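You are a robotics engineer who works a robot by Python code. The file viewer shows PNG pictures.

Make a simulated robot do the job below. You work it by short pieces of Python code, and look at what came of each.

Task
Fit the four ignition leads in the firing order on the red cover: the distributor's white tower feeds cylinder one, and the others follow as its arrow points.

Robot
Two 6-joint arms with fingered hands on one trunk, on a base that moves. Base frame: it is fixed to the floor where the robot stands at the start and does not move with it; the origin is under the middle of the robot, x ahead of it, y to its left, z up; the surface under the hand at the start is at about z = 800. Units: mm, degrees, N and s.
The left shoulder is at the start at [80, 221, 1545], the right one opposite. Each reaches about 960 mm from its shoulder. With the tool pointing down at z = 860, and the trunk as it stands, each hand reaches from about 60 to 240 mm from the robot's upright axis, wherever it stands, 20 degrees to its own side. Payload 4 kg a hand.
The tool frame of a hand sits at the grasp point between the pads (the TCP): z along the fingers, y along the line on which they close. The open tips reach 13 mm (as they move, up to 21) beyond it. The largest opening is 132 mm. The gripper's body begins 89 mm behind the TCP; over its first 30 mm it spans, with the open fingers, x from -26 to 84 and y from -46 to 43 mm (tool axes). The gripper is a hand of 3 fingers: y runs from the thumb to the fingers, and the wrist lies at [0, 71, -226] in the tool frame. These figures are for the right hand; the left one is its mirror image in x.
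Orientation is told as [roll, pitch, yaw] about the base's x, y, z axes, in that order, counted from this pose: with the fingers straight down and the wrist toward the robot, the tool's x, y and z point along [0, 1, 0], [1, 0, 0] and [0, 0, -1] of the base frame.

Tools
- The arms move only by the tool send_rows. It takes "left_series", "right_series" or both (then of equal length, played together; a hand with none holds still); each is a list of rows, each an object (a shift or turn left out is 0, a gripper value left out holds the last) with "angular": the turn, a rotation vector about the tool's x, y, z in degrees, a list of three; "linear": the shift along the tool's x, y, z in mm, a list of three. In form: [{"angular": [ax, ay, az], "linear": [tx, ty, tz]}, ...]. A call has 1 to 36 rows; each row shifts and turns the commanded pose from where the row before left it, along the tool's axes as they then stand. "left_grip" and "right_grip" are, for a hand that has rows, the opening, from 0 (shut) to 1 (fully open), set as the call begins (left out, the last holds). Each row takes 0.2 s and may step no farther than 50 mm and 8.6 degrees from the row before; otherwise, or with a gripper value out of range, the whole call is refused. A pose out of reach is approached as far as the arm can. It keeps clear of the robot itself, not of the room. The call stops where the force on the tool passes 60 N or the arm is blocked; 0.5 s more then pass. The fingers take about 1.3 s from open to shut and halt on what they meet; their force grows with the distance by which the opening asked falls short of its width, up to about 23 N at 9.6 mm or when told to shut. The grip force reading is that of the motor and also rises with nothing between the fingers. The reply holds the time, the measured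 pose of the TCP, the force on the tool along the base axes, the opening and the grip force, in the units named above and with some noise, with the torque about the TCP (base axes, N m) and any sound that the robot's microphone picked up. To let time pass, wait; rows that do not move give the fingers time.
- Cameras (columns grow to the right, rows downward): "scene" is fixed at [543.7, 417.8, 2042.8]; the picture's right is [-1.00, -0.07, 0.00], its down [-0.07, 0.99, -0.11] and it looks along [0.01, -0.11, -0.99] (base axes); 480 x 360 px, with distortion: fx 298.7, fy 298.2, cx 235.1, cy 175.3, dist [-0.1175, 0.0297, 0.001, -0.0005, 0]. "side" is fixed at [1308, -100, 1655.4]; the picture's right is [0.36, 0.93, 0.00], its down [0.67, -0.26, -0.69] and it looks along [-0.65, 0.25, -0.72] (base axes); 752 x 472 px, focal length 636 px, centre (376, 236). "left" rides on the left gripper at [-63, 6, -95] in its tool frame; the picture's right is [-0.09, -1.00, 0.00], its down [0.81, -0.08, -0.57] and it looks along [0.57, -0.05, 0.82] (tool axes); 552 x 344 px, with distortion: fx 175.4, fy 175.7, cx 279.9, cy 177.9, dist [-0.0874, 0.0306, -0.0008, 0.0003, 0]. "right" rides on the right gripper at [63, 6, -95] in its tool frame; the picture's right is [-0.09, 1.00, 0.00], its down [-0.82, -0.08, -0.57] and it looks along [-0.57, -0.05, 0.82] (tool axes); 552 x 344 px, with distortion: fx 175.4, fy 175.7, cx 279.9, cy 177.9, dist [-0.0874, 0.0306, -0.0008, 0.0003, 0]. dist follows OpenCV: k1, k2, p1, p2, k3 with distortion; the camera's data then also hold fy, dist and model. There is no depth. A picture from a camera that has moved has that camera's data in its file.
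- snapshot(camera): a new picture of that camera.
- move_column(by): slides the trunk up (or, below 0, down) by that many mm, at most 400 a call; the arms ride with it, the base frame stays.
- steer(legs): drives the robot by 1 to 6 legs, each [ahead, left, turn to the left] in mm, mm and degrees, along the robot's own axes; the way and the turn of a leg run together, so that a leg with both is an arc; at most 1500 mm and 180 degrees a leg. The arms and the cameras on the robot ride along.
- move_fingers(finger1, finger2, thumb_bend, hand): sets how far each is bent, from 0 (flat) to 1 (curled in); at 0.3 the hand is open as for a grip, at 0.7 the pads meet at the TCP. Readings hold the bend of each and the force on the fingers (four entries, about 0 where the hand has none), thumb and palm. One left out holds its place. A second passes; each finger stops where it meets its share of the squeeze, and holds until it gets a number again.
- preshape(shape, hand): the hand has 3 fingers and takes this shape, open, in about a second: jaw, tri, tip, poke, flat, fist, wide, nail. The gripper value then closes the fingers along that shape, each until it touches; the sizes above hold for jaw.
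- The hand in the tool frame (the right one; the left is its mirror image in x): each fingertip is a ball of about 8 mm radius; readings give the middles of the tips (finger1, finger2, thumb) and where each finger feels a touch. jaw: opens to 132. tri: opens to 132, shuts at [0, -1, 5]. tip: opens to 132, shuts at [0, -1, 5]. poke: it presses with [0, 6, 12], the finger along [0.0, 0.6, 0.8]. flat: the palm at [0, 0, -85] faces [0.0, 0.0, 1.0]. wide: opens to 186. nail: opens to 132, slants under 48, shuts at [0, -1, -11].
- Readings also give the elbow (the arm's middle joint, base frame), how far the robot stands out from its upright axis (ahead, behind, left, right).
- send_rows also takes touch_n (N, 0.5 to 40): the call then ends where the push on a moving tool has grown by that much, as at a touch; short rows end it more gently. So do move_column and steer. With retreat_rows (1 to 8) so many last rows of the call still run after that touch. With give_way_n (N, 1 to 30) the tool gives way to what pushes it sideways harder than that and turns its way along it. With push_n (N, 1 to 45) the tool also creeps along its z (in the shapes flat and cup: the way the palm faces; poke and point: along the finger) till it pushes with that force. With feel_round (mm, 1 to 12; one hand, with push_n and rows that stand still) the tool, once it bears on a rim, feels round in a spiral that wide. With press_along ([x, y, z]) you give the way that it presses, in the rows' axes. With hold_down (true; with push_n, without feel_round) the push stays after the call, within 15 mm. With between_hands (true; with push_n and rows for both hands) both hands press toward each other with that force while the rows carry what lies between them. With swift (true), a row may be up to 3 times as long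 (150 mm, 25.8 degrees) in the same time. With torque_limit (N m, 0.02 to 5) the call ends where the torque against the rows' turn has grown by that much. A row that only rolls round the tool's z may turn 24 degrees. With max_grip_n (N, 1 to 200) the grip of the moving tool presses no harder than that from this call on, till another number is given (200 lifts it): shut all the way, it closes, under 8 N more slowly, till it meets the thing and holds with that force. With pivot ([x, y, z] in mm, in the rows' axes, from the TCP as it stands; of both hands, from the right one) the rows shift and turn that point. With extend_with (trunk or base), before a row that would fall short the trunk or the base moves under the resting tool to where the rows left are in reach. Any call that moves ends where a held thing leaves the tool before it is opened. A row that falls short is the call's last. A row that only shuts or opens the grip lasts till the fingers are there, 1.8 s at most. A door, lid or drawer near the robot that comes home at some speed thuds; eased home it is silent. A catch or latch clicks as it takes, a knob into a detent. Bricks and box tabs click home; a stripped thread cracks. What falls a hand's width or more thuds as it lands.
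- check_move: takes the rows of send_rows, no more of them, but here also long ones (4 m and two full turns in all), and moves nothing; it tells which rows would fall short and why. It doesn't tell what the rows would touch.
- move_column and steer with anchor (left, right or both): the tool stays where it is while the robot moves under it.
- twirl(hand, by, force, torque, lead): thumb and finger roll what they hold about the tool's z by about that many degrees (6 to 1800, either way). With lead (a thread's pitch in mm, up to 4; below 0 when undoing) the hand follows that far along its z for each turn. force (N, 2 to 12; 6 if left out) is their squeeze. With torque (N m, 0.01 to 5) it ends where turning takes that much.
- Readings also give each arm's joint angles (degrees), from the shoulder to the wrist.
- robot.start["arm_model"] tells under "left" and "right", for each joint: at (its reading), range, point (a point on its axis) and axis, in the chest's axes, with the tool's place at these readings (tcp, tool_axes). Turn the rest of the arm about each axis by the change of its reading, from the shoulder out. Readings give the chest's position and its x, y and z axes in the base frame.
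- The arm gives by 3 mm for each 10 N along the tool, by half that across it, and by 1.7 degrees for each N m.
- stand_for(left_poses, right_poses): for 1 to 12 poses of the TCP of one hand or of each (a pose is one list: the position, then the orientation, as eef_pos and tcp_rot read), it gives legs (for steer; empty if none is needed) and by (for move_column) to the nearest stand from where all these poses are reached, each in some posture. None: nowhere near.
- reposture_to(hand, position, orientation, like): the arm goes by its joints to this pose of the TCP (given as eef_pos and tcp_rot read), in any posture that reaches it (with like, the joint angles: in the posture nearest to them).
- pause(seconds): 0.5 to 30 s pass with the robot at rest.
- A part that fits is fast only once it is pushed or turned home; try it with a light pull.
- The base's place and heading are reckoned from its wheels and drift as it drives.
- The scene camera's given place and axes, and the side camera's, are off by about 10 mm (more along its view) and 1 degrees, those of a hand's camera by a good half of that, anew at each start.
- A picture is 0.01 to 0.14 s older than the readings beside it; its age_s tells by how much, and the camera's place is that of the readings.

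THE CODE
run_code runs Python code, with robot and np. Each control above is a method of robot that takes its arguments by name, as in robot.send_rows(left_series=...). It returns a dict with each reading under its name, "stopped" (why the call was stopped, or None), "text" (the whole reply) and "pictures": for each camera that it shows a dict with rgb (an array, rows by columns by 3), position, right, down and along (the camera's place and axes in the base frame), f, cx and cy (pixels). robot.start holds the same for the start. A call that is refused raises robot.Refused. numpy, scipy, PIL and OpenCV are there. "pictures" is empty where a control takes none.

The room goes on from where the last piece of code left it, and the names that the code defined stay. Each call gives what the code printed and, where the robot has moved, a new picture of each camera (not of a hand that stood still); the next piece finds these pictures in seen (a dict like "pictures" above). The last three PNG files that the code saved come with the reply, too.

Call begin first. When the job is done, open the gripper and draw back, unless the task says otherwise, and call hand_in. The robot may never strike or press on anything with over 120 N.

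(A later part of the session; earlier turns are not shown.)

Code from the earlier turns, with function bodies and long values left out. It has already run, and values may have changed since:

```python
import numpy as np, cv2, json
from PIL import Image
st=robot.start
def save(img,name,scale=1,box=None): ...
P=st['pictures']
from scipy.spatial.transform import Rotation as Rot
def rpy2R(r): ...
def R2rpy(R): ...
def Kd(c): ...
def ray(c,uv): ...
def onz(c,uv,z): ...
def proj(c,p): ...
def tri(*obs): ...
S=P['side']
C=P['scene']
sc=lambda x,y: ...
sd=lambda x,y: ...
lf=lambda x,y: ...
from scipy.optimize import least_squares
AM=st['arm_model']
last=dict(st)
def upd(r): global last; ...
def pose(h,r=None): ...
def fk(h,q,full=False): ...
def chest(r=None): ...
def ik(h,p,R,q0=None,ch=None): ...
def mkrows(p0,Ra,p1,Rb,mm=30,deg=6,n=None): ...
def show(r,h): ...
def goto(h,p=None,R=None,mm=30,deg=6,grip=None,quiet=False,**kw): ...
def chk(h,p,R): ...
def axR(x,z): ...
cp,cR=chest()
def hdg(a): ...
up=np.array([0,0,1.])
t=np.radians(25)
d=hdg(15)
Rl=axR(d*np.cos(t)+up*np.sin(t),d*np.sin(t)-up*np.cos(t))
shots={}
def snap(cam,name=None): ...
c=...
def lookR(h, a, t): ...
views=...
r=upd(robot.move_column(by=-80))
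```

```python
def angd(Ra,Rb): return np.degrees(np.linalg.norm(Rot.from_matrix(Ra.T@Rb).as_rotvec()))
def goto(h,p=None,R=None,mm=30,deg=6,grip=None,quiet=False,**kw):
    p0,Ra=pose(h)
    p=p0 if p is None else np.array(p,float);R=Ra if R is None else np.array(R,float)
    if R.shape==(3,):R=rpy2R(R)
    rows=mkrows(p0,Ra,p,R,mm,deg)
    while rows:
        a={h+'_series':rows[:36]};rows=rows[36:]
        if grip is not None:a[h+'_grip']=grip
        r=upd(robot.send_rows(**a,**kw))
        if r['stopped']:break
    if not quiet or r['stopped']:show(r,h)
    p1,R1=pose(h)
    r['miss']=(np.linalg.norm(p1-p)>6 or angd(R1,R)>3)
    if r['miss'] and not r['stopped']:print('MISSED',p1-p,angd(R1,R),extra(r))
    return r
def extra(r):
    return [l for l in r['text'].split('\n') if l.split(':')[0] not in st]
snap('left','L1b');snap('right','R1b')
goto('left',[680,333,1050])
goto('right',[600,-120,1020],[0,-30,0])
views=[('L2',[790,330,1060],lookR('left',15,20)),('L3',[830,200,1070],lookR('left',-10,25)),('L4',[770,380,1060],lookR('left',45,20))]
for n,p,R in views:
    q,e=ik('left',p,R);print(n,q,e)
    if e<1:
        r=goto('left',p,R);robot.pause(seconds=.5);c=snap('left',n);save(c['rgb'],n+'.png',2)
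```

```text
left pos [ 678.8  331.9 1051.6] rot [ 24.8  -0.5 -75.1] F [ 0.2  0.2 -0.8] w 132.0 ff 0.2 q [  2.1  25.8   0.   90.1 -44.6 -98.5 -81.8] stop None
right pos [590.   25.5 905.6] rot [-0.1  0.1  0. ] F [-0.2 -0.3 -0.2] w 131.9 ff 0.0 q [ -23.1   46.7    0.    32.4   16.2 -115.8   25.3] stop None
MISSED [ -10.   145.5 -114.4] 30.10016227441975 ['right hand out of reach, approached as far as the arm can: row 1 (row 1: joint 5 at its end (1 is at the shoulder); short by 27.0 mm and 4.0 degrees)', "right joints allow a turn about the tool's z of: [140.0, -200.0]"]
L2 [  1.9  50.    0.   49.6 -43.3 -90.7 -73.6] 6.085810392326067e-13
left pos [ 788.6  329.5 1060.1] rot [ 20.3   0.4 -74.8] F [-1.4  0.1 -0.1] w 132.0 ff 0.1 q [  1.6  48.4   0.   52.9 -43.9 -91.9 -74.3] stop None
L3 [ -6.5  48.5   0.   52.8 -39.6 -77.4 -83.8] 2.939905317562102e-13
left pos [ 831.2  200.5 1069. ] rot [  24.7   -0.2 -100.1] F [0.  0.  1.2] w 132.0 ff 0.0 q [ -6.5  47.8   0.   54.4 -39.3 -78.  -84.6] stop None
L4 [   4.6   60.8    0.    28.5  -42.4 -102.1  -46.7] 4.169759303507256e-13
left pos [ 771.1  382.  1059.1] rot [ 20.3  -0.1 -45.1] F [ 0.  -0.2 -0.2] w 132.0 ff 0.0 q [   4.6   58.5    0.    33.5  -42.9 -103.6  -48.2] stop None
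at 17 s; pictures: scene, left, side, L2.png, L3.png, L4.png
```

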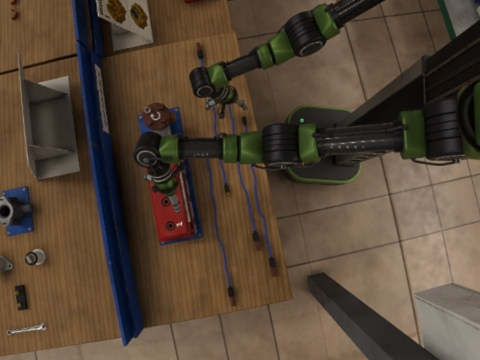

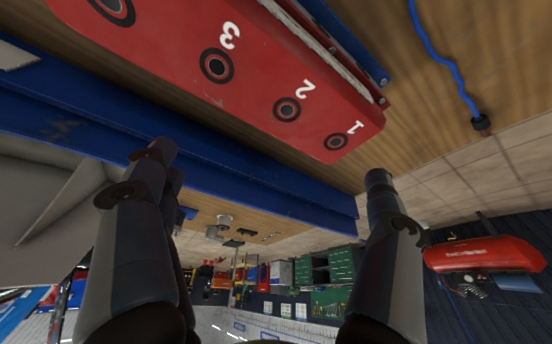

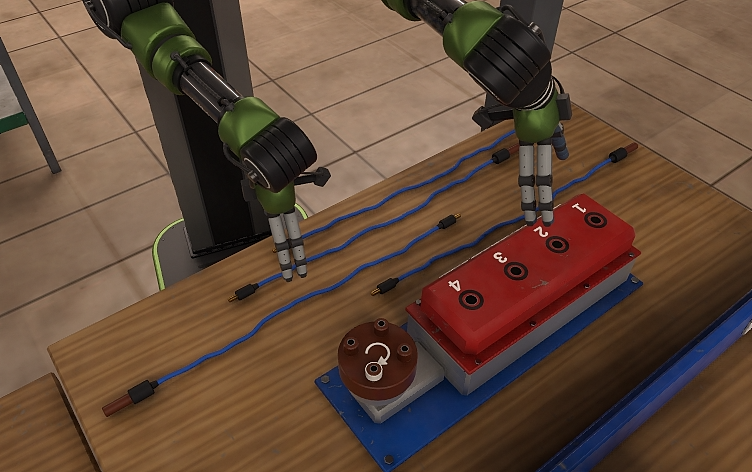

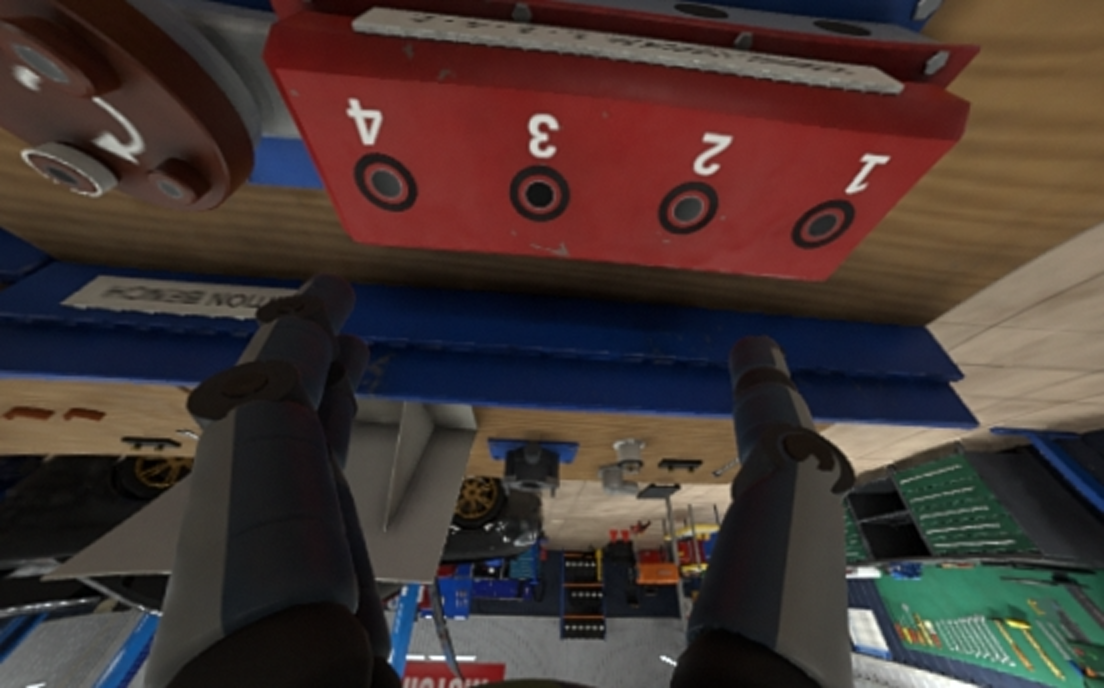

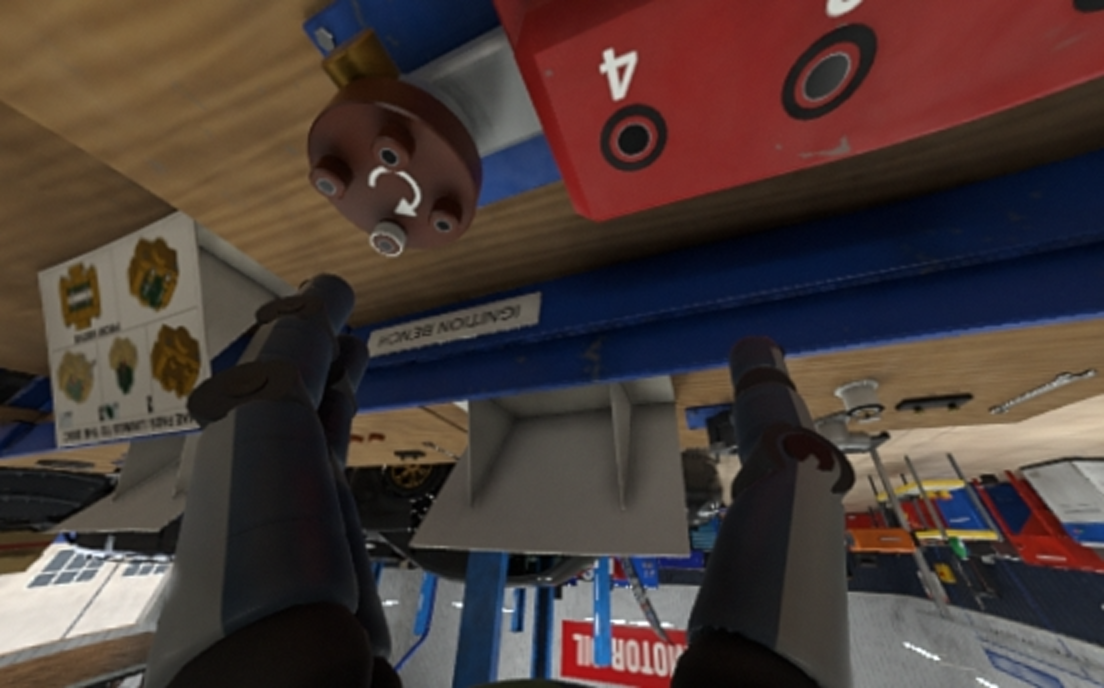

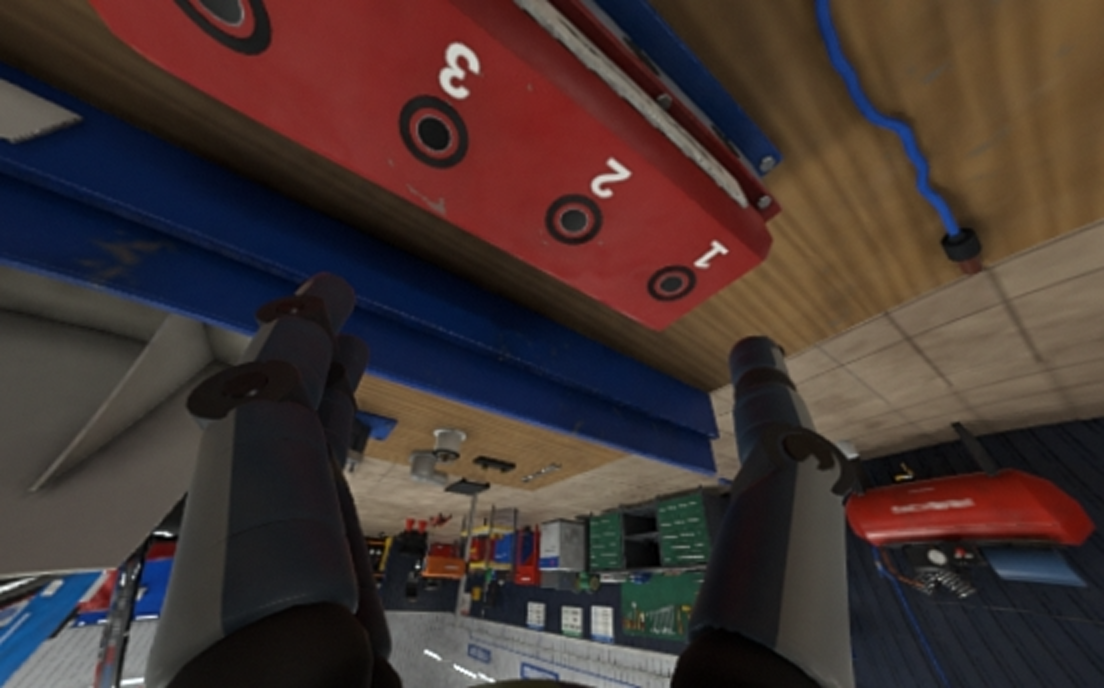

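```python
goto('right',None,[0,-25,0])
goto('right',[600,-120,1020],[0,-30,0])
views=[('L5',[800,280,1030],lookR('left',15,60)),('L6',[850,160,1040],lookR('left',-25,55))]
for n,p,R in views:
    q,e=ik('left',p,R);print(n,q,e)
    if e<1:
        r=goto('left',p,R);robot.pause(seconds=.5);c=snap('left',n);save(c['rgb'],n+'.png',2)
views=[('R2',[830,60,1060],lookR('right',15,20)),('R3',[800,170,1060],lookR('right',40,25)),('R4',[830,40,1040],lookR('right',30,60)),('R5',[830,120,1060],lookR('right',-20,25))]
for n,p,R in views:
    q,e=ik('right',p,R);print(n,q,e)
```

```text
right pos [590.9  26.3 904.6] rot [-0.2 -0.7  0. ] F [ 0.  -0.2  0.1] w 131.9 ff 0.1 q [ -23.2   45.5    0.    34.9   16.  -116.1   25.7] stop None
MISSED [ 0.2  0.1 -0.3] 24.300810657593452 ['right hand out of reach, approached as far as the arm can: row 1 (row 1: joint 5 at its end (1 is at the shoulder); short by 2.0 mm and 4.0 degrees)', "right joints allow a turn about the tool's z of: [140.0, -200.0]"]
right pos [592.2  26.3 904.8] rot [-0.2 -0.7  0. ] F [ 0.  -0.2 -1. ] w 131.9 ff 0.0 q [ -23.2   45.9    0.    33.9   15.9 -115.7   25.5] stop None
MISSED [  -7.8  146.3 -115.2] 29.30066764552162 ['right hand out of reach, approached as far as the arm can: row 1 (row 1: joint 5 at its end (1 is at the shoulder); short by 25.0 mm and 4.0 degrees)', "right joints allow a turn about the tool's z of: [140.0, -200.0]"]
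L5 [ -6.3  27.8   0.   67.4 -63.6 -69.6 -35.4] 4.4767359668606093e-13
left pos [ 799.5  280.2 1029.4] rot [ 59.8  -0.3 -75. ] F [ 0.  -0.8  0.1] w 132.0 ff 0.2 q [ -6.3  27.1   0.   68.9 -63.2 -70.  -36. ] stop None
L6 [ -4.7  32.    0.   64.9 -35.8 -41.2 -73.9] 1.0616302314263693e-11
left pos [ 849.1  159.6 1039.5] rot [  55.1    0.1 -114.6] F [ 0.1  0.6 -0.1] w 132.0 ff 0.1 q [ -5.   31.1   0.   66.4 -36.3 -41.7 -73.5] stop None
R2 [-26.3  69.1   0.   12.1 -44.8 -73.  -60.9] 31.8084569673714
R3 [-32.3  68.3   0.   12.1 -44.3 -57.5 -71.4] 16.884274814222696
R4 [-22.3  35.1   0.   56.9 -53.2 -43.1 -50.3] 3.463082869632706e-13
R5 [-32.2  69.7   0.   12.1 -40.8 -91.7 -28.2] 93.32991796738497
at 25 s; pictures: scene, left, side, L5.png, L6.png
```

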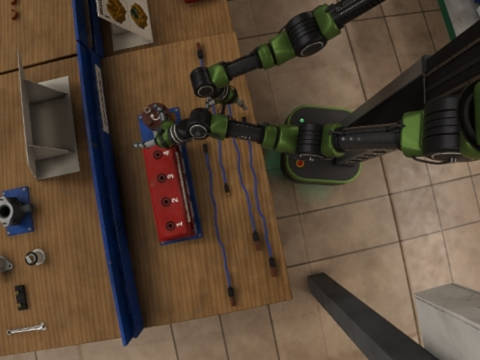

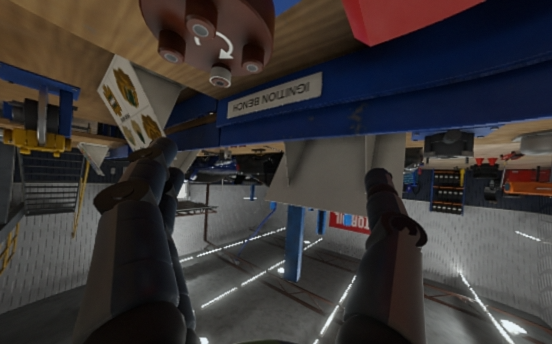

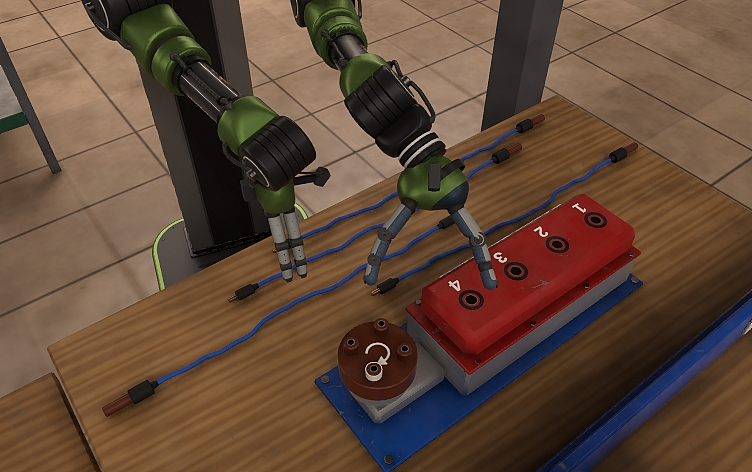

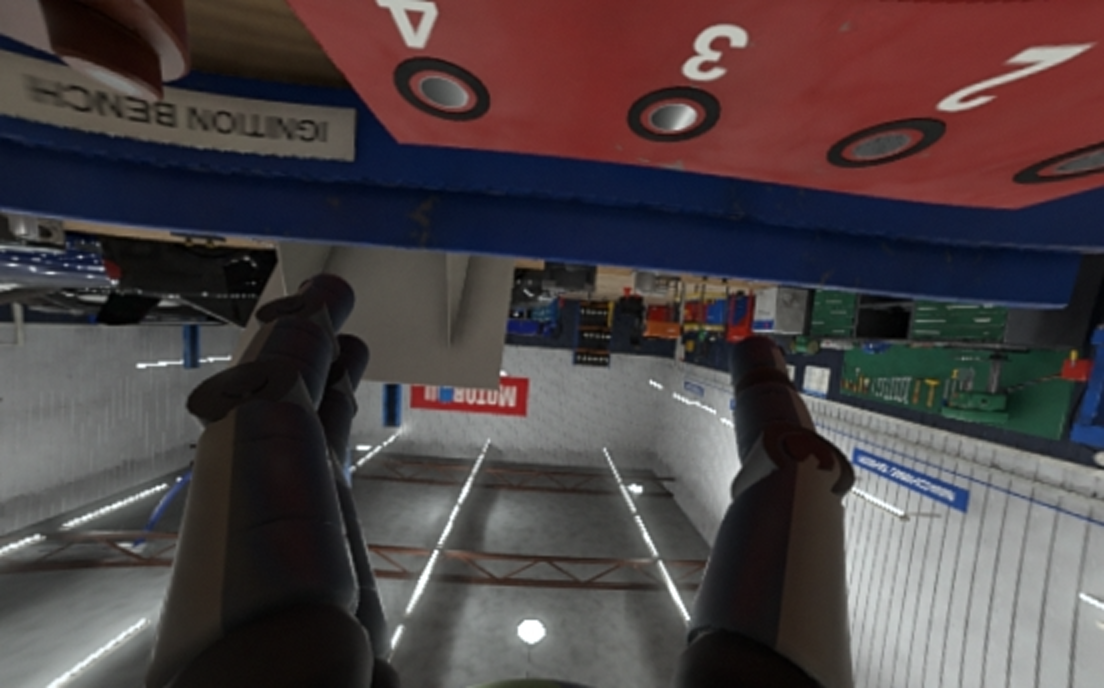

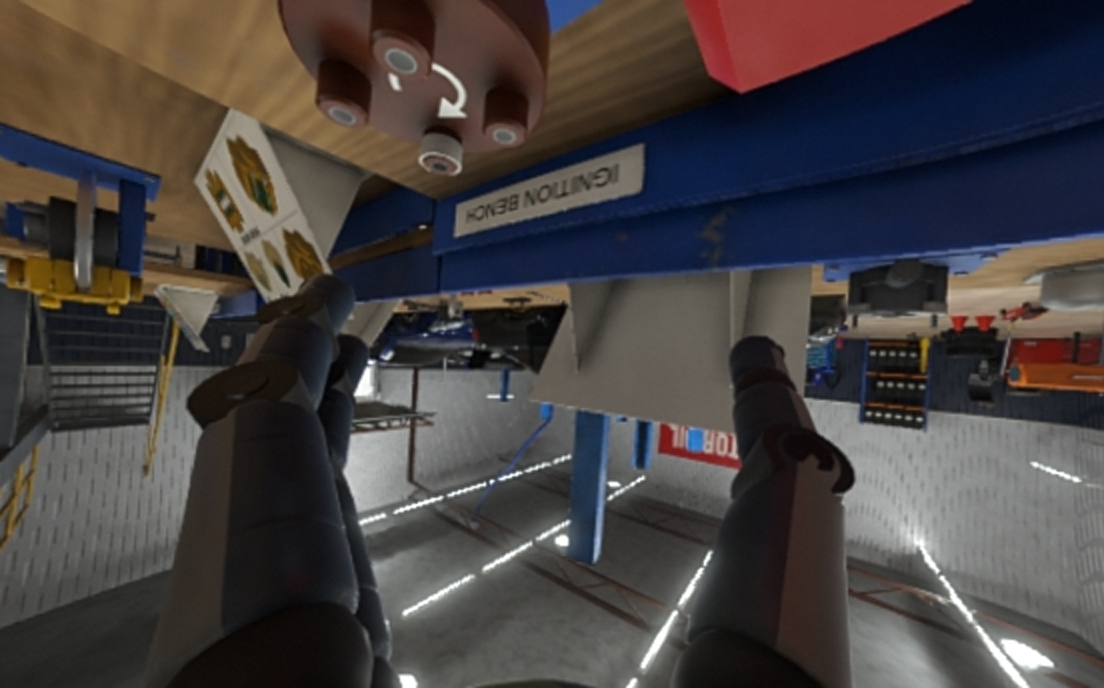

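```python
def jpath(h,p,R,qs=None,mm=30,deg=6):
    R=np.array(R,float)
    if R.shape==(3,):R=rpy2R(R)
    p=np.array(p,float)
    q0=np.array(last[h+'_joint angles']);cp,cR=chest()
    q1,e=ik(h,p,R,qs)
    p0,Ra=pose(h);pf,Rf=fk(h,q0);dp=p0-(cp+cR@pf);dR=Rot.from_matrix(Ra@(cR@Rf).T).as_rotvec()
    N=200;ps=[];Rs=[]
    for s in np.linspace(0,1,N+1):
        pp,RR=fk(h,q0+(q1-q0)*s);ps.append(cp+cR@pp+dp*(1-s));Rs.append(Rot.from_rotvec(dR*(1-s)).as_matrix()@cR@RR)
    out=[(ps[0],Rs[0])]
    for i in range(1,N+1):
        if i==N or np.linalg.norm(ps[i+1]-out[-1][0])>mm or angd(Rs[i+1],out[-1][1])>deg: out.append((ps[i],Rs[i]))
    return out,q1,e
def runpath(h,path,grip=None,**kw):
    rows=[]
    for (a,A),(b,B) in zip(path[:-1],path[1:]): rows+=mkrows(a,A,b,B,n=1)
    while rows:
        a={h+'_series':rows[:36]};rows=rows[36:]
        if grip is not None:a[h+'_grip']=grip
        r=upd(robot.send_rows(**a,**kw))
        if r['stopped']:break
    show(r,h);p1,R1=pose(h)
    r['miss']=(np.linalg.norm(p1-path[-1][0])>6 or angd(R1,path[-1][1])>3)
    if r['miss']:print('MISSED',p1-path[-1][0],angd(R1,path[-1][1]),extra(r))
    return r
def pp(path,k=3):
    for a,A in path[::k]+[path[-1]]:print('  ',a,R2rpy(A))
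goto('left',[740,420,1080],lookR('left',15,40))
path,q1,e=jpath('right',[640,-20,1060],lookR('right',20,25));print(q1,e);pp(path,2)
```

```text
left pos [ 741.9  419.3 1082.3] rot [ 39.8   0.2 -75.3] F [ 0.   0.4 -0.5] w 132.0 ff 0.1 q [  9.7  29.    0.   84.4 -44.  -80.3 -75.8] stop None
[-27.6  23.6   0.   94.7 -43.2 -97.  -87.2] 2.6695283119284373e-12
   [591.2  26.1 904.6] [-0.2 -0.7 -0. ]
   [612.4  32.6 908.6] [ 2.4 -7.4  8.9]
   [630.1  38.4 916.3] [  3.  -13.8  18.2]
   [644.1  43.1 927. ] [  1.8 -19.4  28.4]
   [654.3  45.9 939.9] [ -1.4 -23.7  39.5]
   [660.7  46.5 954.2] [ -6.  -26.2  51.4]
   [663.7  44.4 969.6] [-11.4 -26.5  63.6]
   [663.6  38.3 987.5] [-17.2 -24.3  76.5]
   [ 660.4   28.  1006.2] [-21.8 -19.6  88. ]
   [ 654.5   13.2 1025.7] [-24.6 -13.   97.8]
   [ 646.1   -6.2 1046.6] [-25.4  -5.1 105.8]
   [ 640.  -20. 1060.] [-25.   0. 110.]
   [ 640.  -20. 1060.] [-25.   0. 110.]
at 28 s; pictures: scene, left, side
```

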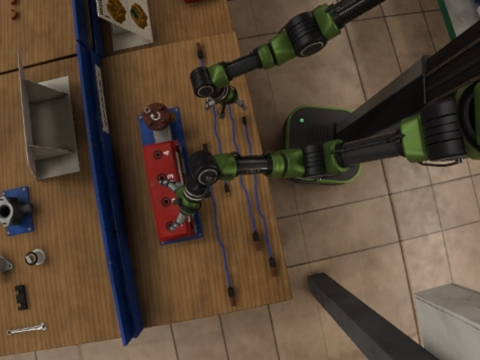

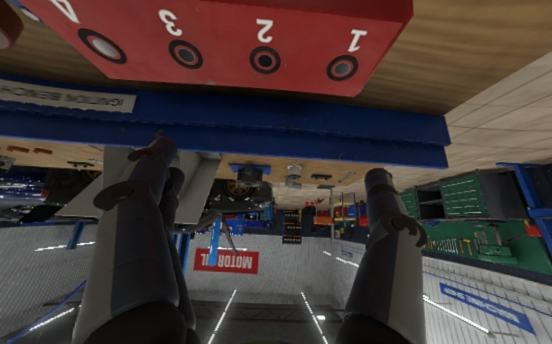

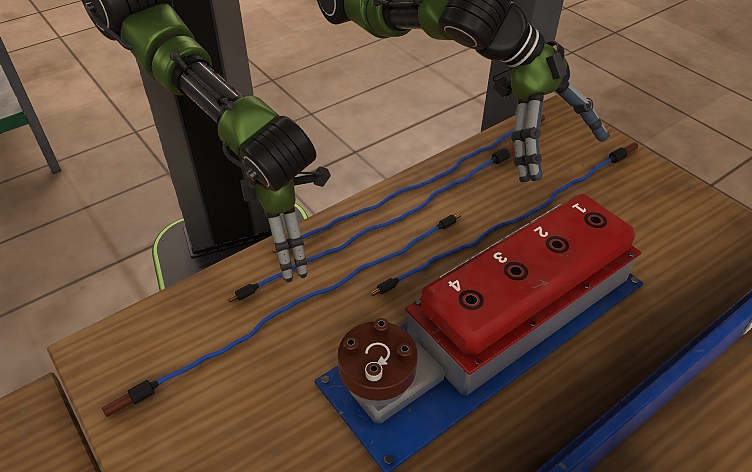

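```python
snap('left','L7')
r=runpath('right',path)
assert not r['miss']
robot.pause(seconds=.5);snap('right','R2')
views=[('R3',[790,40,1060],lookR('right',30,15)),('R4',[800,120,1050],lookR('right',55,30)),('R5',[860,70,1030],lookR('right',20,65))]
for n,p,R in views:
    q,e=ik('right',p,R);print(n,q,e)
    if e<1:
        r=goto('right',p,R);robot.pause(seconds=.5);c=snap('right',n);save(c['rgb'],n+'.png',2)
```

```text
right pos [ 637.9  -19.6 1062.8] rot [-25.3   0.  110.1] F [-0.1 -0.5  0.2] w 131.9 ff 0.0 q [-27.9  22.9   0.   96.4 -43.4 -97.4 -87.4] stop None
R3 [-25.   61.5   0.   27.8 -40.2 -74.8 -83.6] 4.451737165718304e-13
right pos [ 792.1   38.6 1061.3] rot [-14.9   0.1 119.8] F [-0.4  0.1 -0.1] w 131.9 ff 0.0 q [-25.1  59.7   0.   32.2 -40.1 -76.9 -85. ] stop None
R4 [-25.8  52.4   0.   40.4 -28.3 -52.1 -98.8] 4.1772465914623874e-13
right pos [ 798.4  119.5 1051.5] rot [-30.1  -0.1 144.9] F [-0.2  0.5  1.7] w 131.9 ff 0.0 q [ -25.8   50.4    0.    44.9  -27.5  -54.2 -100. ] stop None
R5 [-27.   51.3   0.   21.9 -79.5 -47.3 -11. ] 1.8860613409853367e-13
right pos [ 862.5   71.4 1029. ] rot [-65.   -0.2 110.1] F [ 0.   0.4 -0.4] w 131.9 ff 0.1 q [-27.   48.4   0.   27.8 -77.  -47.7 -14.6] stop None
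at 42 s; pictures: scene, right, side, R3.png, R4.png, R5.png
```

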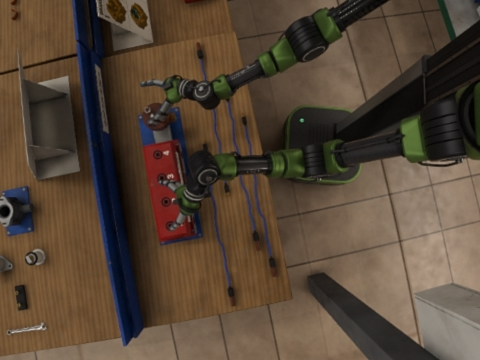

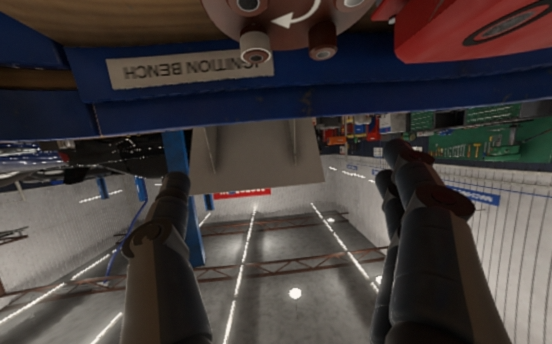

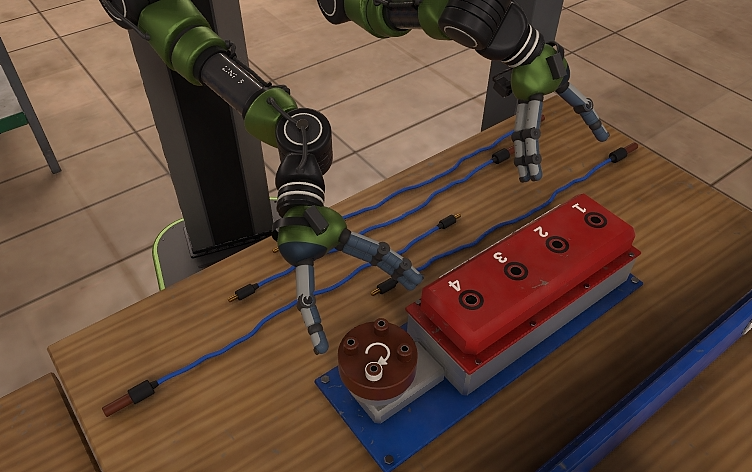

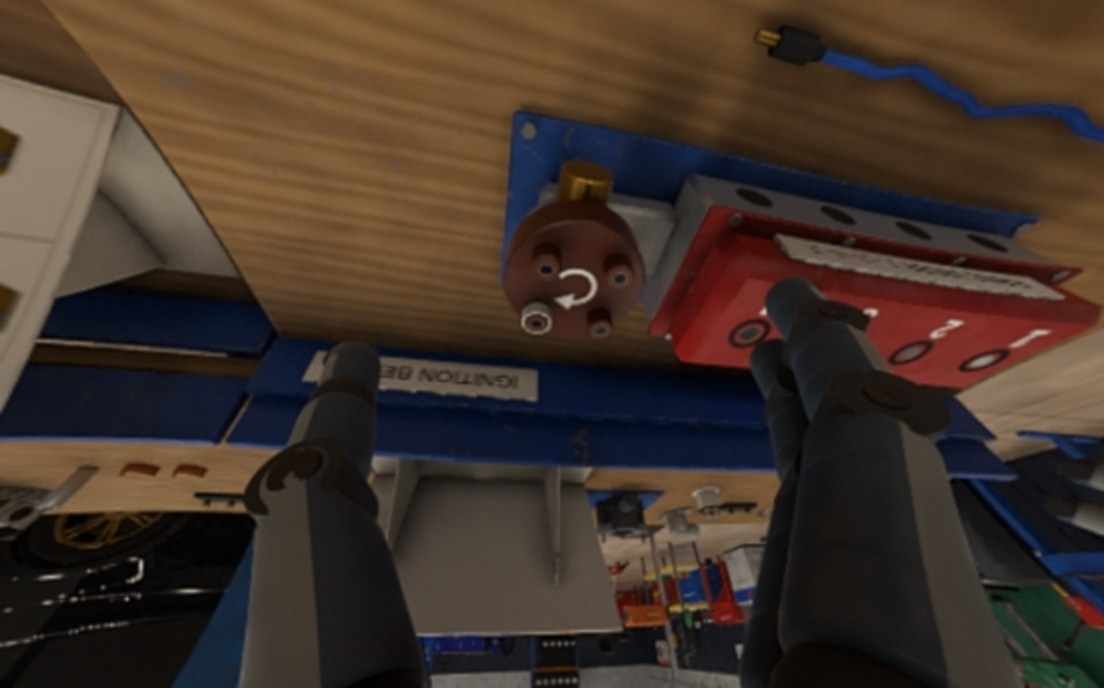

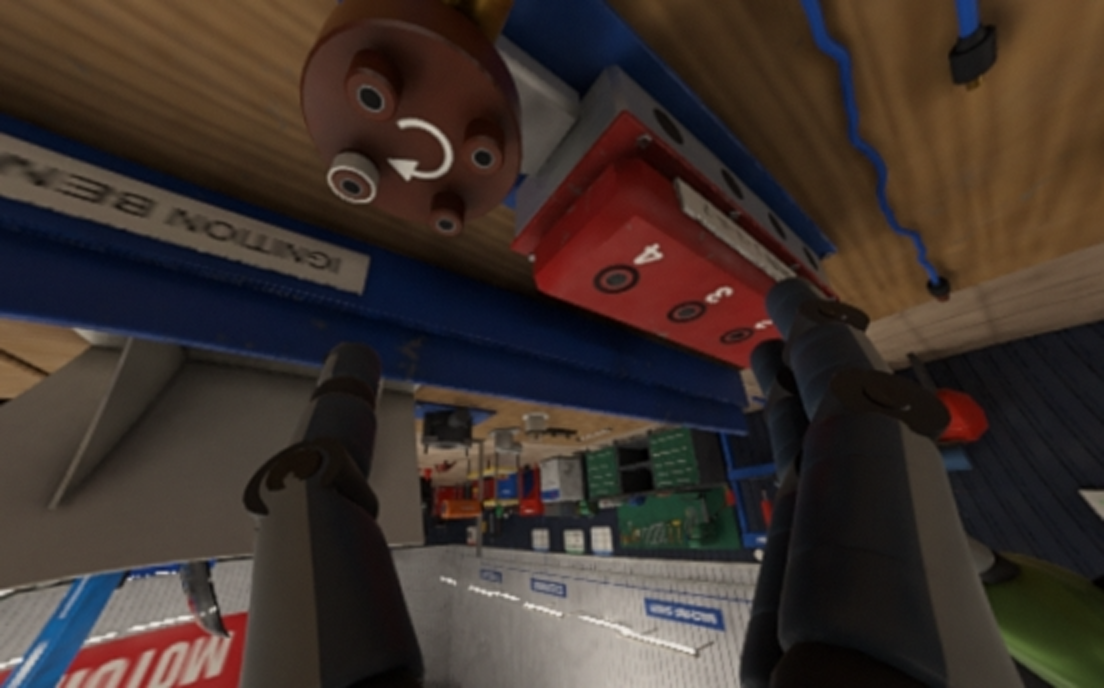

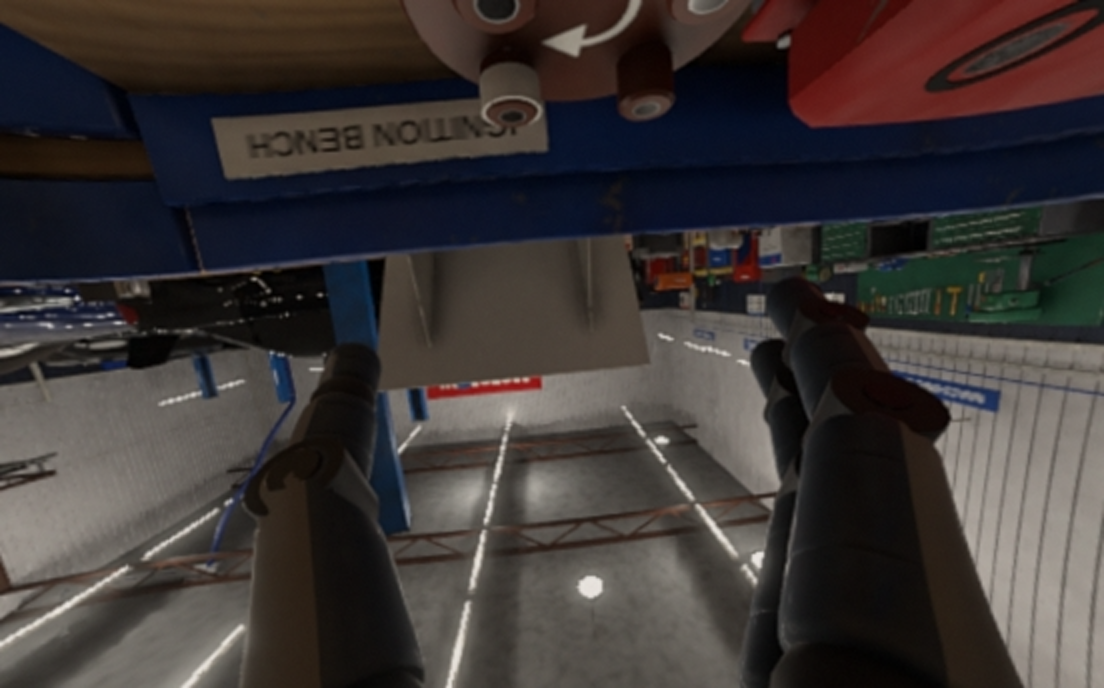

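```python
one=lambda x,y:(x,y)
OBS={'L2':(sd,dict(c4=(385,182),c3=(540,194),c2=(688,208),c1=(823,224),t1=(65,175),t2=(171,188),t4=(44,66))),
'L3':(sd,dict(c4=(633,138),c3=(830,73),t1=(387,243),t2=(444,225),t3=(326,186),t4=(389,157))),
'L4':(sd,dict(c3=(433,132),c2=(573,220),c1=(671,284))),
'L5':(sd,dict(c4=(442,90),c3=(674,115),c2=(886,143))),
'L6':(sd,dict(t1=(440,165),t2=(505,135),t3=(341,115),t4=(401,61))),
'L7':(one,dict(c4=(104,46),c3=(185,54),c2=(264,60),c1=(342,68))),
'L1':(lf,dict(c3=(734,529),c2=(928,544))),
'left0':(lf,dict(c4=(701,393),c3=(747,572),c2=(783,701),c1=(809,797),t2=(570,14))),
'R3':(sd,dict(t1=(536,322),t2=(600,328),t3=(546,268),t4=(619,278),c4=(749,333),c2=(911,352),c1=(984,360))),
'R4':(sd,dict(t1=(352,185),t2=(446,226),t3=(370,97),t4=(483,157),c4=(616,279),c3=(686,312),c2=(738,335))),
'R5':(sd,dict(t1=(512,114),t2=(646,108),t3=(496,6),c4=(1020,45))),
'side0':(sd,dict(c4=(942,599),c3=(1031,541),c2=(1114,489),c1=(1191,439),t1=(747,738),t3=(701,684),t4=(762,647),t2=(809,697))),
'scene0':(sc,dict(c4=(231,538),c3=(246,632),c2=(264,726),c1=(281,823),t1=(189,358),t3=(246,350),t4=(254,402),t2=(198,411)))}
obs=[(s,k,np.array(f(*uv))) for s,(f,d) in OBS.items() for k,uv in d.items()]
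LM=dict(c4=[838,233,944],c3=[814,318,944],c2=[790,403,944],c1=[767,489,944],t1=[901,59,952],t3=[849,47,952],t4=[835,97,952],t2=[884,113,952])
CAL={k:np.zeros(6) for k in['left','right','side','scene']}
def cal(c,CALx=None):
    x=(CALx or CAL)[c['cam']];d=dict(c)
    M=np.stack([c['right'],c['down'],c['along']],1);U,_,V=np.linalg.svd(M);M=U@V
    d['position']=np.array(c['position'])+M@x[:3]
    M=M@Rot.from_rotvec(np.radians(x[3:])).as_matrix()
    d['right'],d['down'],d['along']=M.T
    return d
def BA(obs,LM,verbose=True):
    names=list(LM);cams=list(CAL);sh=sorted({s for s,_,_ in obs if shots[s]['cam'] in('left','right')})
    def unpack(x):
        return {k:x[6*i:6*i+6] for i,k in enumerate(cams)},{k:x[24+3*i:27+3*i] for i,k in enumerate(names)},{k:x[24+3*len(names)+6*i:30+3*len(names)+6*i] for i,k in enumerate(sh)}
    def f(x,det=False):
        ca,lm,ns=unpack(x);cs={}
        for s in {s for s,_,_ in obs}:
            cm=shots[s]['cam'];cs[s]=cal(shots[s],{cm:ca[cm]+ns.get(s,0)})
        res=[(proj(cs[s],lm[k])-uv) for s,k,uv in obs]
        if det:return res
        pr=[ca[k]/(np.array([4,4,6,.6,.6,.6]) if k in('left','right') else np.array([10,10,20,1,1,1])) for k in cams]+[ns[s]/np.array([.4,.4,.4,.12,.12,.12]) for s in sh]
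        return np.r_[np.concatenate(res)/.4,np.concatenate(pr)]
    x0=np.r_[np.concatenate([CAL[k] for k in cams]),np.concatenate([LM[k] for k in names]),np.zeros(6*len(sh))]
    s=least_squares(f,x0,loss='soft_l1');ca,lm,ns=unpack(s.x);res=f(s.x,True)
    sig=np.sqrt(np.diag(np.linalg.inv(s.jac.T@s.jac)));sca,slm,_=unpack(sig)
    if verbose:
        print('rms',np.sqrt(np.mean(np.square(res))))
        for (a,k,_),e in zip(obs,res):
            if np.linalg.norm(e)>.9:print(a,k,e)
        with np.printoptions(precision=2):
            for k in cams:print(k,ca[k],sca[k])
            for k in names:print(k,lm[k],slm[k])
    return ca,lm
ca,lm=BA(obs,LM);CAL.update(ca);LM=lm
for n in['L2','L5','R3','R5']:
    c=shots[n];p,R=c['tcp'];print(n,R.T@(c['position']-p),(R.T@c['along'])*100)
```

```text
rms 0.2863901322284391
R4 t2 [-0.1 -1.1]
scene0 t4 [-0.9 -0.5]
left [ 4.64 -1.98 -1.79 -0.19 -0.4  -0.08] [0.79 1.06 0.66 0.22 0.16 0.16]
right [-1.48 -2.05  1.95 -0.07  0.64 -0.19] [1.17 1.24 0.84 0.26 0.18 0.18]
side [ 3.68  0.74 14.44 -0.07  0.44  0.38] [6.67 7.44 5.9  0.49 0.43 0.31]
scene [ 0.93  1.74  5.13 -0.14  0.75 -0.38] [9.34 8.99 6.34 0.44 0.49 0.32]
c4 [832.45 238.22 935.69] [0.71 0.56 1.04]
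c3 [808.72 324.93 935.9 ] [0.71 0.65 1.02]
c2 [785.52 410.89 935.37] [0.76 0.86 1.08]
c1 [762.37 497.39 934.98] [0.9  1.21 1.28]
t1 [889.51  67.97 940.95] [1.05 0.85 1.16]
t3 [840.39  54.79 942.14] [0.85 0.9  1.22]
t4 [828.02 103.81 941.32] [0.76 0.75 1.2 ]
t2 [876.5  117.01 941.18] [0.92 0.66 1.11]
L2 [-62.3   4.9 -95. ] [57.3 -5.2 81.8]
L5 [-62.5   6.1 -96.7] [57.4 -5.4 81.7]
R3 [ 64.    6.7 -93.7] [-56.9  -5.5  82. ]
R5 [ 66.7   5.2 -96.8] [-57.4  -5.2  81.7]
at 42 s; pictures: none, as the robot has not moved
```

```python
def rect(c,ctr,ex,ey,w,h,s=6):
    # picture of the plane through ctr; ex to the right, ey upward; s px per mm
    xs=(np.arange(int(w*s))+.5)/s-w/2;ys=h/2-(np.arange(int(h*s))+.5)/s
    X,Y=np.meshgrid(xs,ys);pts=np.array(ctr)+X[...,None]*np.array(ex)+Y[...,None]*np.array(ey)
    K,d=Kd(c);q=pts.reshape(-1,3)-c['position'];z=q@c['along'];x=q@c['right']/z;y=q@c['down']/z
    r2=x*x+y*y;k=1+d[0]*r2+d[1]*r2*r2
    u=K[0,0]*(x*k+2*d[2]*x*y+d[3]*(r2+2*x*x))+K[0,2];v=K[1,1]*(y*k+d[2]*(r2+2*y*y)+2*d[3]*x*y)+K[1,2]
    u[z<=0]=-10
    return cv2.remap(c['rgb'],u.reshape(X.shape).astype('f4'),v.reshape(X.shape).astype('f4'),cv2.INTER_CUBIC)
def grid(im,s,step=10,gain=1.6):
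    im=np.clip((im/255.)**(1/gain)*255,0,255).astype('u1').copy();h,w=im.shape[:2];ov=im.copy()
    for k in range(-40,41):
        col=(255,255,0) if k==0 else (0,255,255)
        x=int(round(w/2+k*step*s));y=int(round(h/2+k*step*s))
        cv2.line(ov,(x,0),(x,h),col,1);cv2.line(ov,(0,y),(w,y),col,1)
    return cv2.addWeighted(im,.65,ov,.35,0)
Sc=cal(shots['side0']);Cc=cal(shots['scene0'])
print('Apin',tri((Sc,sd(775,572)),(cal(shots['left0']),lf(1170,280)),(cal(shots['R3']),sd(797,46))))
ends={'Ap':sd(775,572),'Ab':sd(1237,310),'Bb':sd(284,783),'Bp':(447,222),'Cp':sd(492,583),'Cb':sd(1002,312),'Db':sd(1049,251)}
Sn=cal(snap('side','side1'))
ims=[]
for k,uv in ends.items():
    p=onz(Sn,uv,809);print(k,p)
    if k in('Ap','Bb','Cp','Ab'):ims.append(grid(rect(Sn if k!='Ab' else Sc,p,hdg(105),hdg(195),120,50,7),7))
Image.fromarray(np.vstack([np.hstack(ims[:2]),np.hstack(ims[2:])])).save('a.png')
def chest_at(u,v,hd,z):
    Rz=Rot.from_euler('z',hd,degrees=True).as_matrix();b=u*hdg(15)+v*hdg(105)
    return b+Rz@np.array([8.4,1.5,0])+[0,0,z],Rz
def margin(h,q):
    rg=np.array(AM[h]['range']);m=np.minimum(q-rg[:,0],rg[:,1]-q);m[2]=99;m[3]=min(m[3],q[3]-14);return m.min()
for k,p in LM.items():print(k,round(p@hdg(15)),round(p@hdg(105)))
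qs=[0,30,0,60,-10,-100,-10]
for u in[150,230]:
  for v in[100,200,300]:
    for z in[1460,1580]:
        ch=chest_at(u,v,15,z);o=[]
        for p,R,q0 in[([530,745,808],rpy2R([0,0,15]),qs),([530,745,900],rpy2R([0,0,15]),qs),(LM['c1']+[0,0,30],axR(-up,hdg(15)),[0,30,0,60,-90,-60,0]),(LM['c1']+[0,0,30],axR(-up,hdg(-15)),[0,30,0,60,-90,-60,0])]:
            q,e=ik('left',p,R,q0,ch);o.append(f'{margin("left",q):.0f}/{e:.0f}')
        print(u,v,z,o,q)
```

```text
Apin (array([673.2, 178. , 813.2]), array([0.8, 0.9, 0.3]))
Ap [670.5 180.1 809. ]
Ab [524.  760.2 809. ]
Bb [ 721.7 -233.   809. ]
Bp [570.3 342.  809. ]
Cp [593.3 -45.3 809. ]
Cb [436.4 531.8 809. ]
Db [363. 632. 809.]
c4 866 15
c3 865 105
c2 865 194
c1 865 283
t1 877 -165
t3 826 -165
t4 827 -114
t2 877 -114
150 100 1460 ['-2/14', '0/17', '0/56', '0/81'] [  14.7   14.1    0.    72.3  -96.3   81.9 -172. ]
150 100 1580 ['-2/77', '-2/27', '0/159', '0/144'] [  12.5   13.6    0.    64.2 -100.8   75.7 -172. ]
150 200 1460 ['6/0', '0/47', '0/101', '0/74'] [   2.9   12.3    0.    74.1  -96.6   70.7 -172. ]
150 200 1580 ['-2/55', '-2/4', '0/123', '0/254'] [ -30.7    7.2    0.    62.8 -164.    -5.2 -108.2]
150 300 1460 ['0/0', '0/63', '0/68', '0/71'] [  -9.2   13.3    0.    72.5  -97.1   58.8 -172. ]
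150 300 1580 ['-2/43', '9/0', '0/95', '0/222'] [ -37.2   13.1    0.    54.  -164.   -10.  -106.7]
230 100 1460 ['3/0', '0/62', '0/127', '0/71'] [  18.1    3.9    0.    83.7  -95.4   86.6 -172. ]
230 100 1580 ['-2/35', '9/0', '0/143', '0/273'] [ -28.9   -7.9    0.    77.  -164.    -7.5 -108.1]
230 200 1460 ['0/21', '0/96', '0/85', '0/65'] [   4.     1.3    0.    86.2  -96.    72.9 -172. ]
230 200 1580 ['-2/11', '1/0', '0/102', '0/233'] [ -36.2   -3.6    0.    71.  -164.   -11.5 -106.6]
230 300 1460 ['0/38', '0/112', '0/47', '0/61'] [ -10.6    2.1    0.    84.8  -96.7   58.3 -172. ]
230 300 1580 ['7/0', '0/14', '0/67', '0/198'] [ -42.4    3.     0.    62.8 -164.   -14.6 -105.6]
at 42 s; pictures: a.png
```

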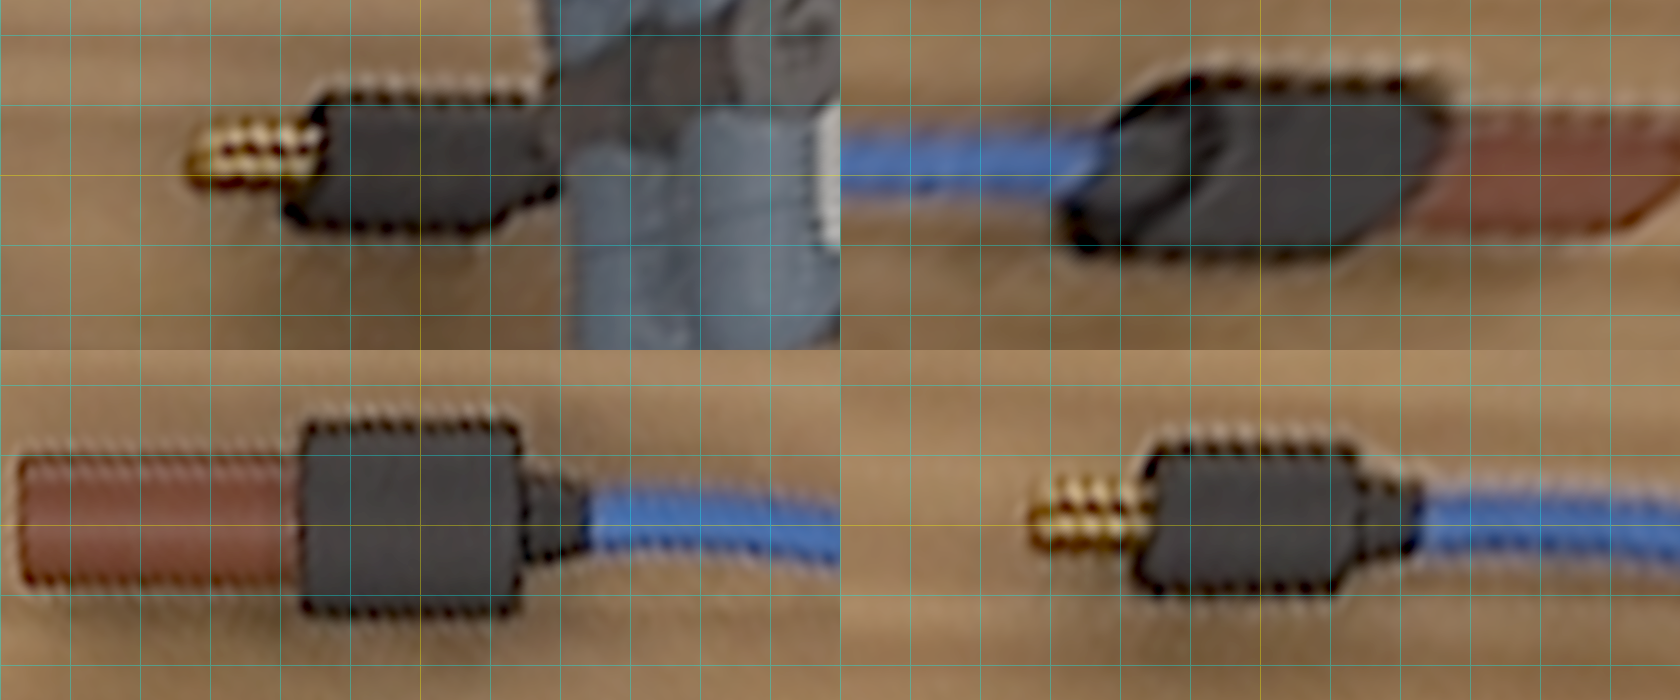

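```python
U=hdg(15);V=hdg(105)
QP=[0,30,0,60,0,-100,0];QI=[20,30,0,60,90,-60,0]
for u in[120,200]:
  for v in[100,200,300,400]:
    for z in[1400,1480,1560]:
        ch=chest_at(u,v,15,z);o=[]
        for p,R,q0 in[([526,758,815],rpy2R([0,0,15]),QP),([526,758,900],rpy2R([0,0,15]),QP),(LM['c1']+[0,0,15],axR(-up,hdg(15)),QI),(LM['c1']+[0,0,100],axR(-up,hdg(15)),QI),(LM['c1']+[0,0,15],axR(-up,hdg(-15)),QI)]:
            q,e=ik('left',p,R,q0,ch);o.append(f'{margin("left",q):.0f}/{e:.0f}')
        print(u,v,z,o,q)
```

```text
120 100 1400 ['-2/7', '0/22', '57/0', '59/0', '30/0'] [ 15.2  26.6   0.   46.8  91.4 -85.4 -16.5]
120 100 1480 ['-2/41', '-2/5', '33/0', '58/0', '-2/18'] [ 14.9  38.5   0.   12.1  93.  -84.1 -38.6]
120 100 1560 ['-2/82', '-2/39', '-2/26', '35/0', '-2/66'] [ 14.   34.7   0.   12.1  93.  -78.8 -40.7]
120 200 1400 ['0/9', '-12/47', '56/0', '60/0', '39/0'] [  4.1  22.7   0.   53.   94.  -74.6 -14.6]
120 200 1480 ['-2/17', '0/12', '32/0', '57/0', '-2/9'] [  3.9  37.6   0.   12.1 100.4 -76.9 -40.9]
120 200 1560 ['-2/59', '-2/15', '-2/28', '34/0', '-2/58'] [  3.   34.    0.   12.1 100.8 -72.  -42.7]
120 300 1400 ['0/27', '-12/62', '46/0', '66/0', '38/0'] [ -7.3  23.4   0.   52.   97.4 -63.6 -16.2]
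120 300 1480 ['-2/4', '0/30', '18/0', '48/0', '-2/10'] [ -7.5  37.8   0.   12.1 108.3 -68.3 -42.8]
120 300 1560 ['-2/46', '-2/1', '-2/41', '19/0', '-2/60'] [ -8.5  34.4   0.   12.1 108.9 -64.1 -44.3]
120 400 1400 ['0/31', '-12/65', '13/0', '57/0', '29/0'] [-18.2  28.7   0.   43.3 103.6 -54.  -22.2]
120 400 1480 ['-2/1', '0/33', '0/15', '15/0', '-2/24'] [-18.6  39.3   0.   12.1 115.7 -58.7 -44.2]
120 400 1560 ['-2/43', '6/0', '-2/66', '0/12', '-2/74'] [-19.4  36.    0.   12.1 116.3 -55.6 -45.3]
200 100 1400 ['0/24', '-0/74', '61/0', '45/0', '27/0'] [ 17.9  11.3   0.   69.6  90.3 -87.9  -8.9]
200 100 1480 ['13/0', '0/28', '53/0', '60/0', '27/0'] [ 17.9  18.3   0.   45.   90.9 -88.1 -26.6]
200 100 1560 ['-2/38', '11/0', '20/0', '54/0', '-2/27'] [ 17.5  30.1   0.   12.1  91.5 -85.4 -46.6]
200 200 1400 ['0/60', '-12/101', '62/0', '46/0', '40/0'] [  4.9   7.9   0.   74.   92.2 -75.   -8.2]
200 200 1480 ['1/0', '0/64', '41/0', '61/0', '37/0'] [  4.9  13.9   0.   51.4  96.4 -76.2 -25.2]
200 200 1560 ['-2/13', '0/0', '18/0', '42/0', '-2/18'] [  4.5  28.9   0.   12.1 101.5 -78.  -49.1]
200 300 1400 ['0/81', '0/149', '50/0', '51/0', '53/0'] [ -8.7   8.4   0.   73.3  94.5 -61.6  -9.2]
200 300 1480 ['0/14', '0/84', '19/0', '52/0', '36/0'] [ -8.7  14.6   0.   50.4 103.  -64.2 -27.7]
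200 300 1560 ['5/0', '0/18', '-2/5', '20/0', '-2/20'] [ -9.1  29.2   0.   12.1 112.2 -69.3 -51.3]
200 400 1400 ['0/85', '0/153', '2/0', '61/0', '53/0'] [-21.3  12.9   0.   67.4  98.4 -49.4 -12.6]
200 400 1480 ['0/18', '0/88', '0/13', '4/0', '27/0'] [-21.3  20.6   0.   41.3 112.5 -54.3 -35.2]
200 400 1560 ['11/0', '0/22', '0/37', '0/12', '-2/33'] [-21.9  31.1   0.   12.1 122.1 -59.7 -53.1]
at 42 s; pictures: none, as the robot has not moved
```

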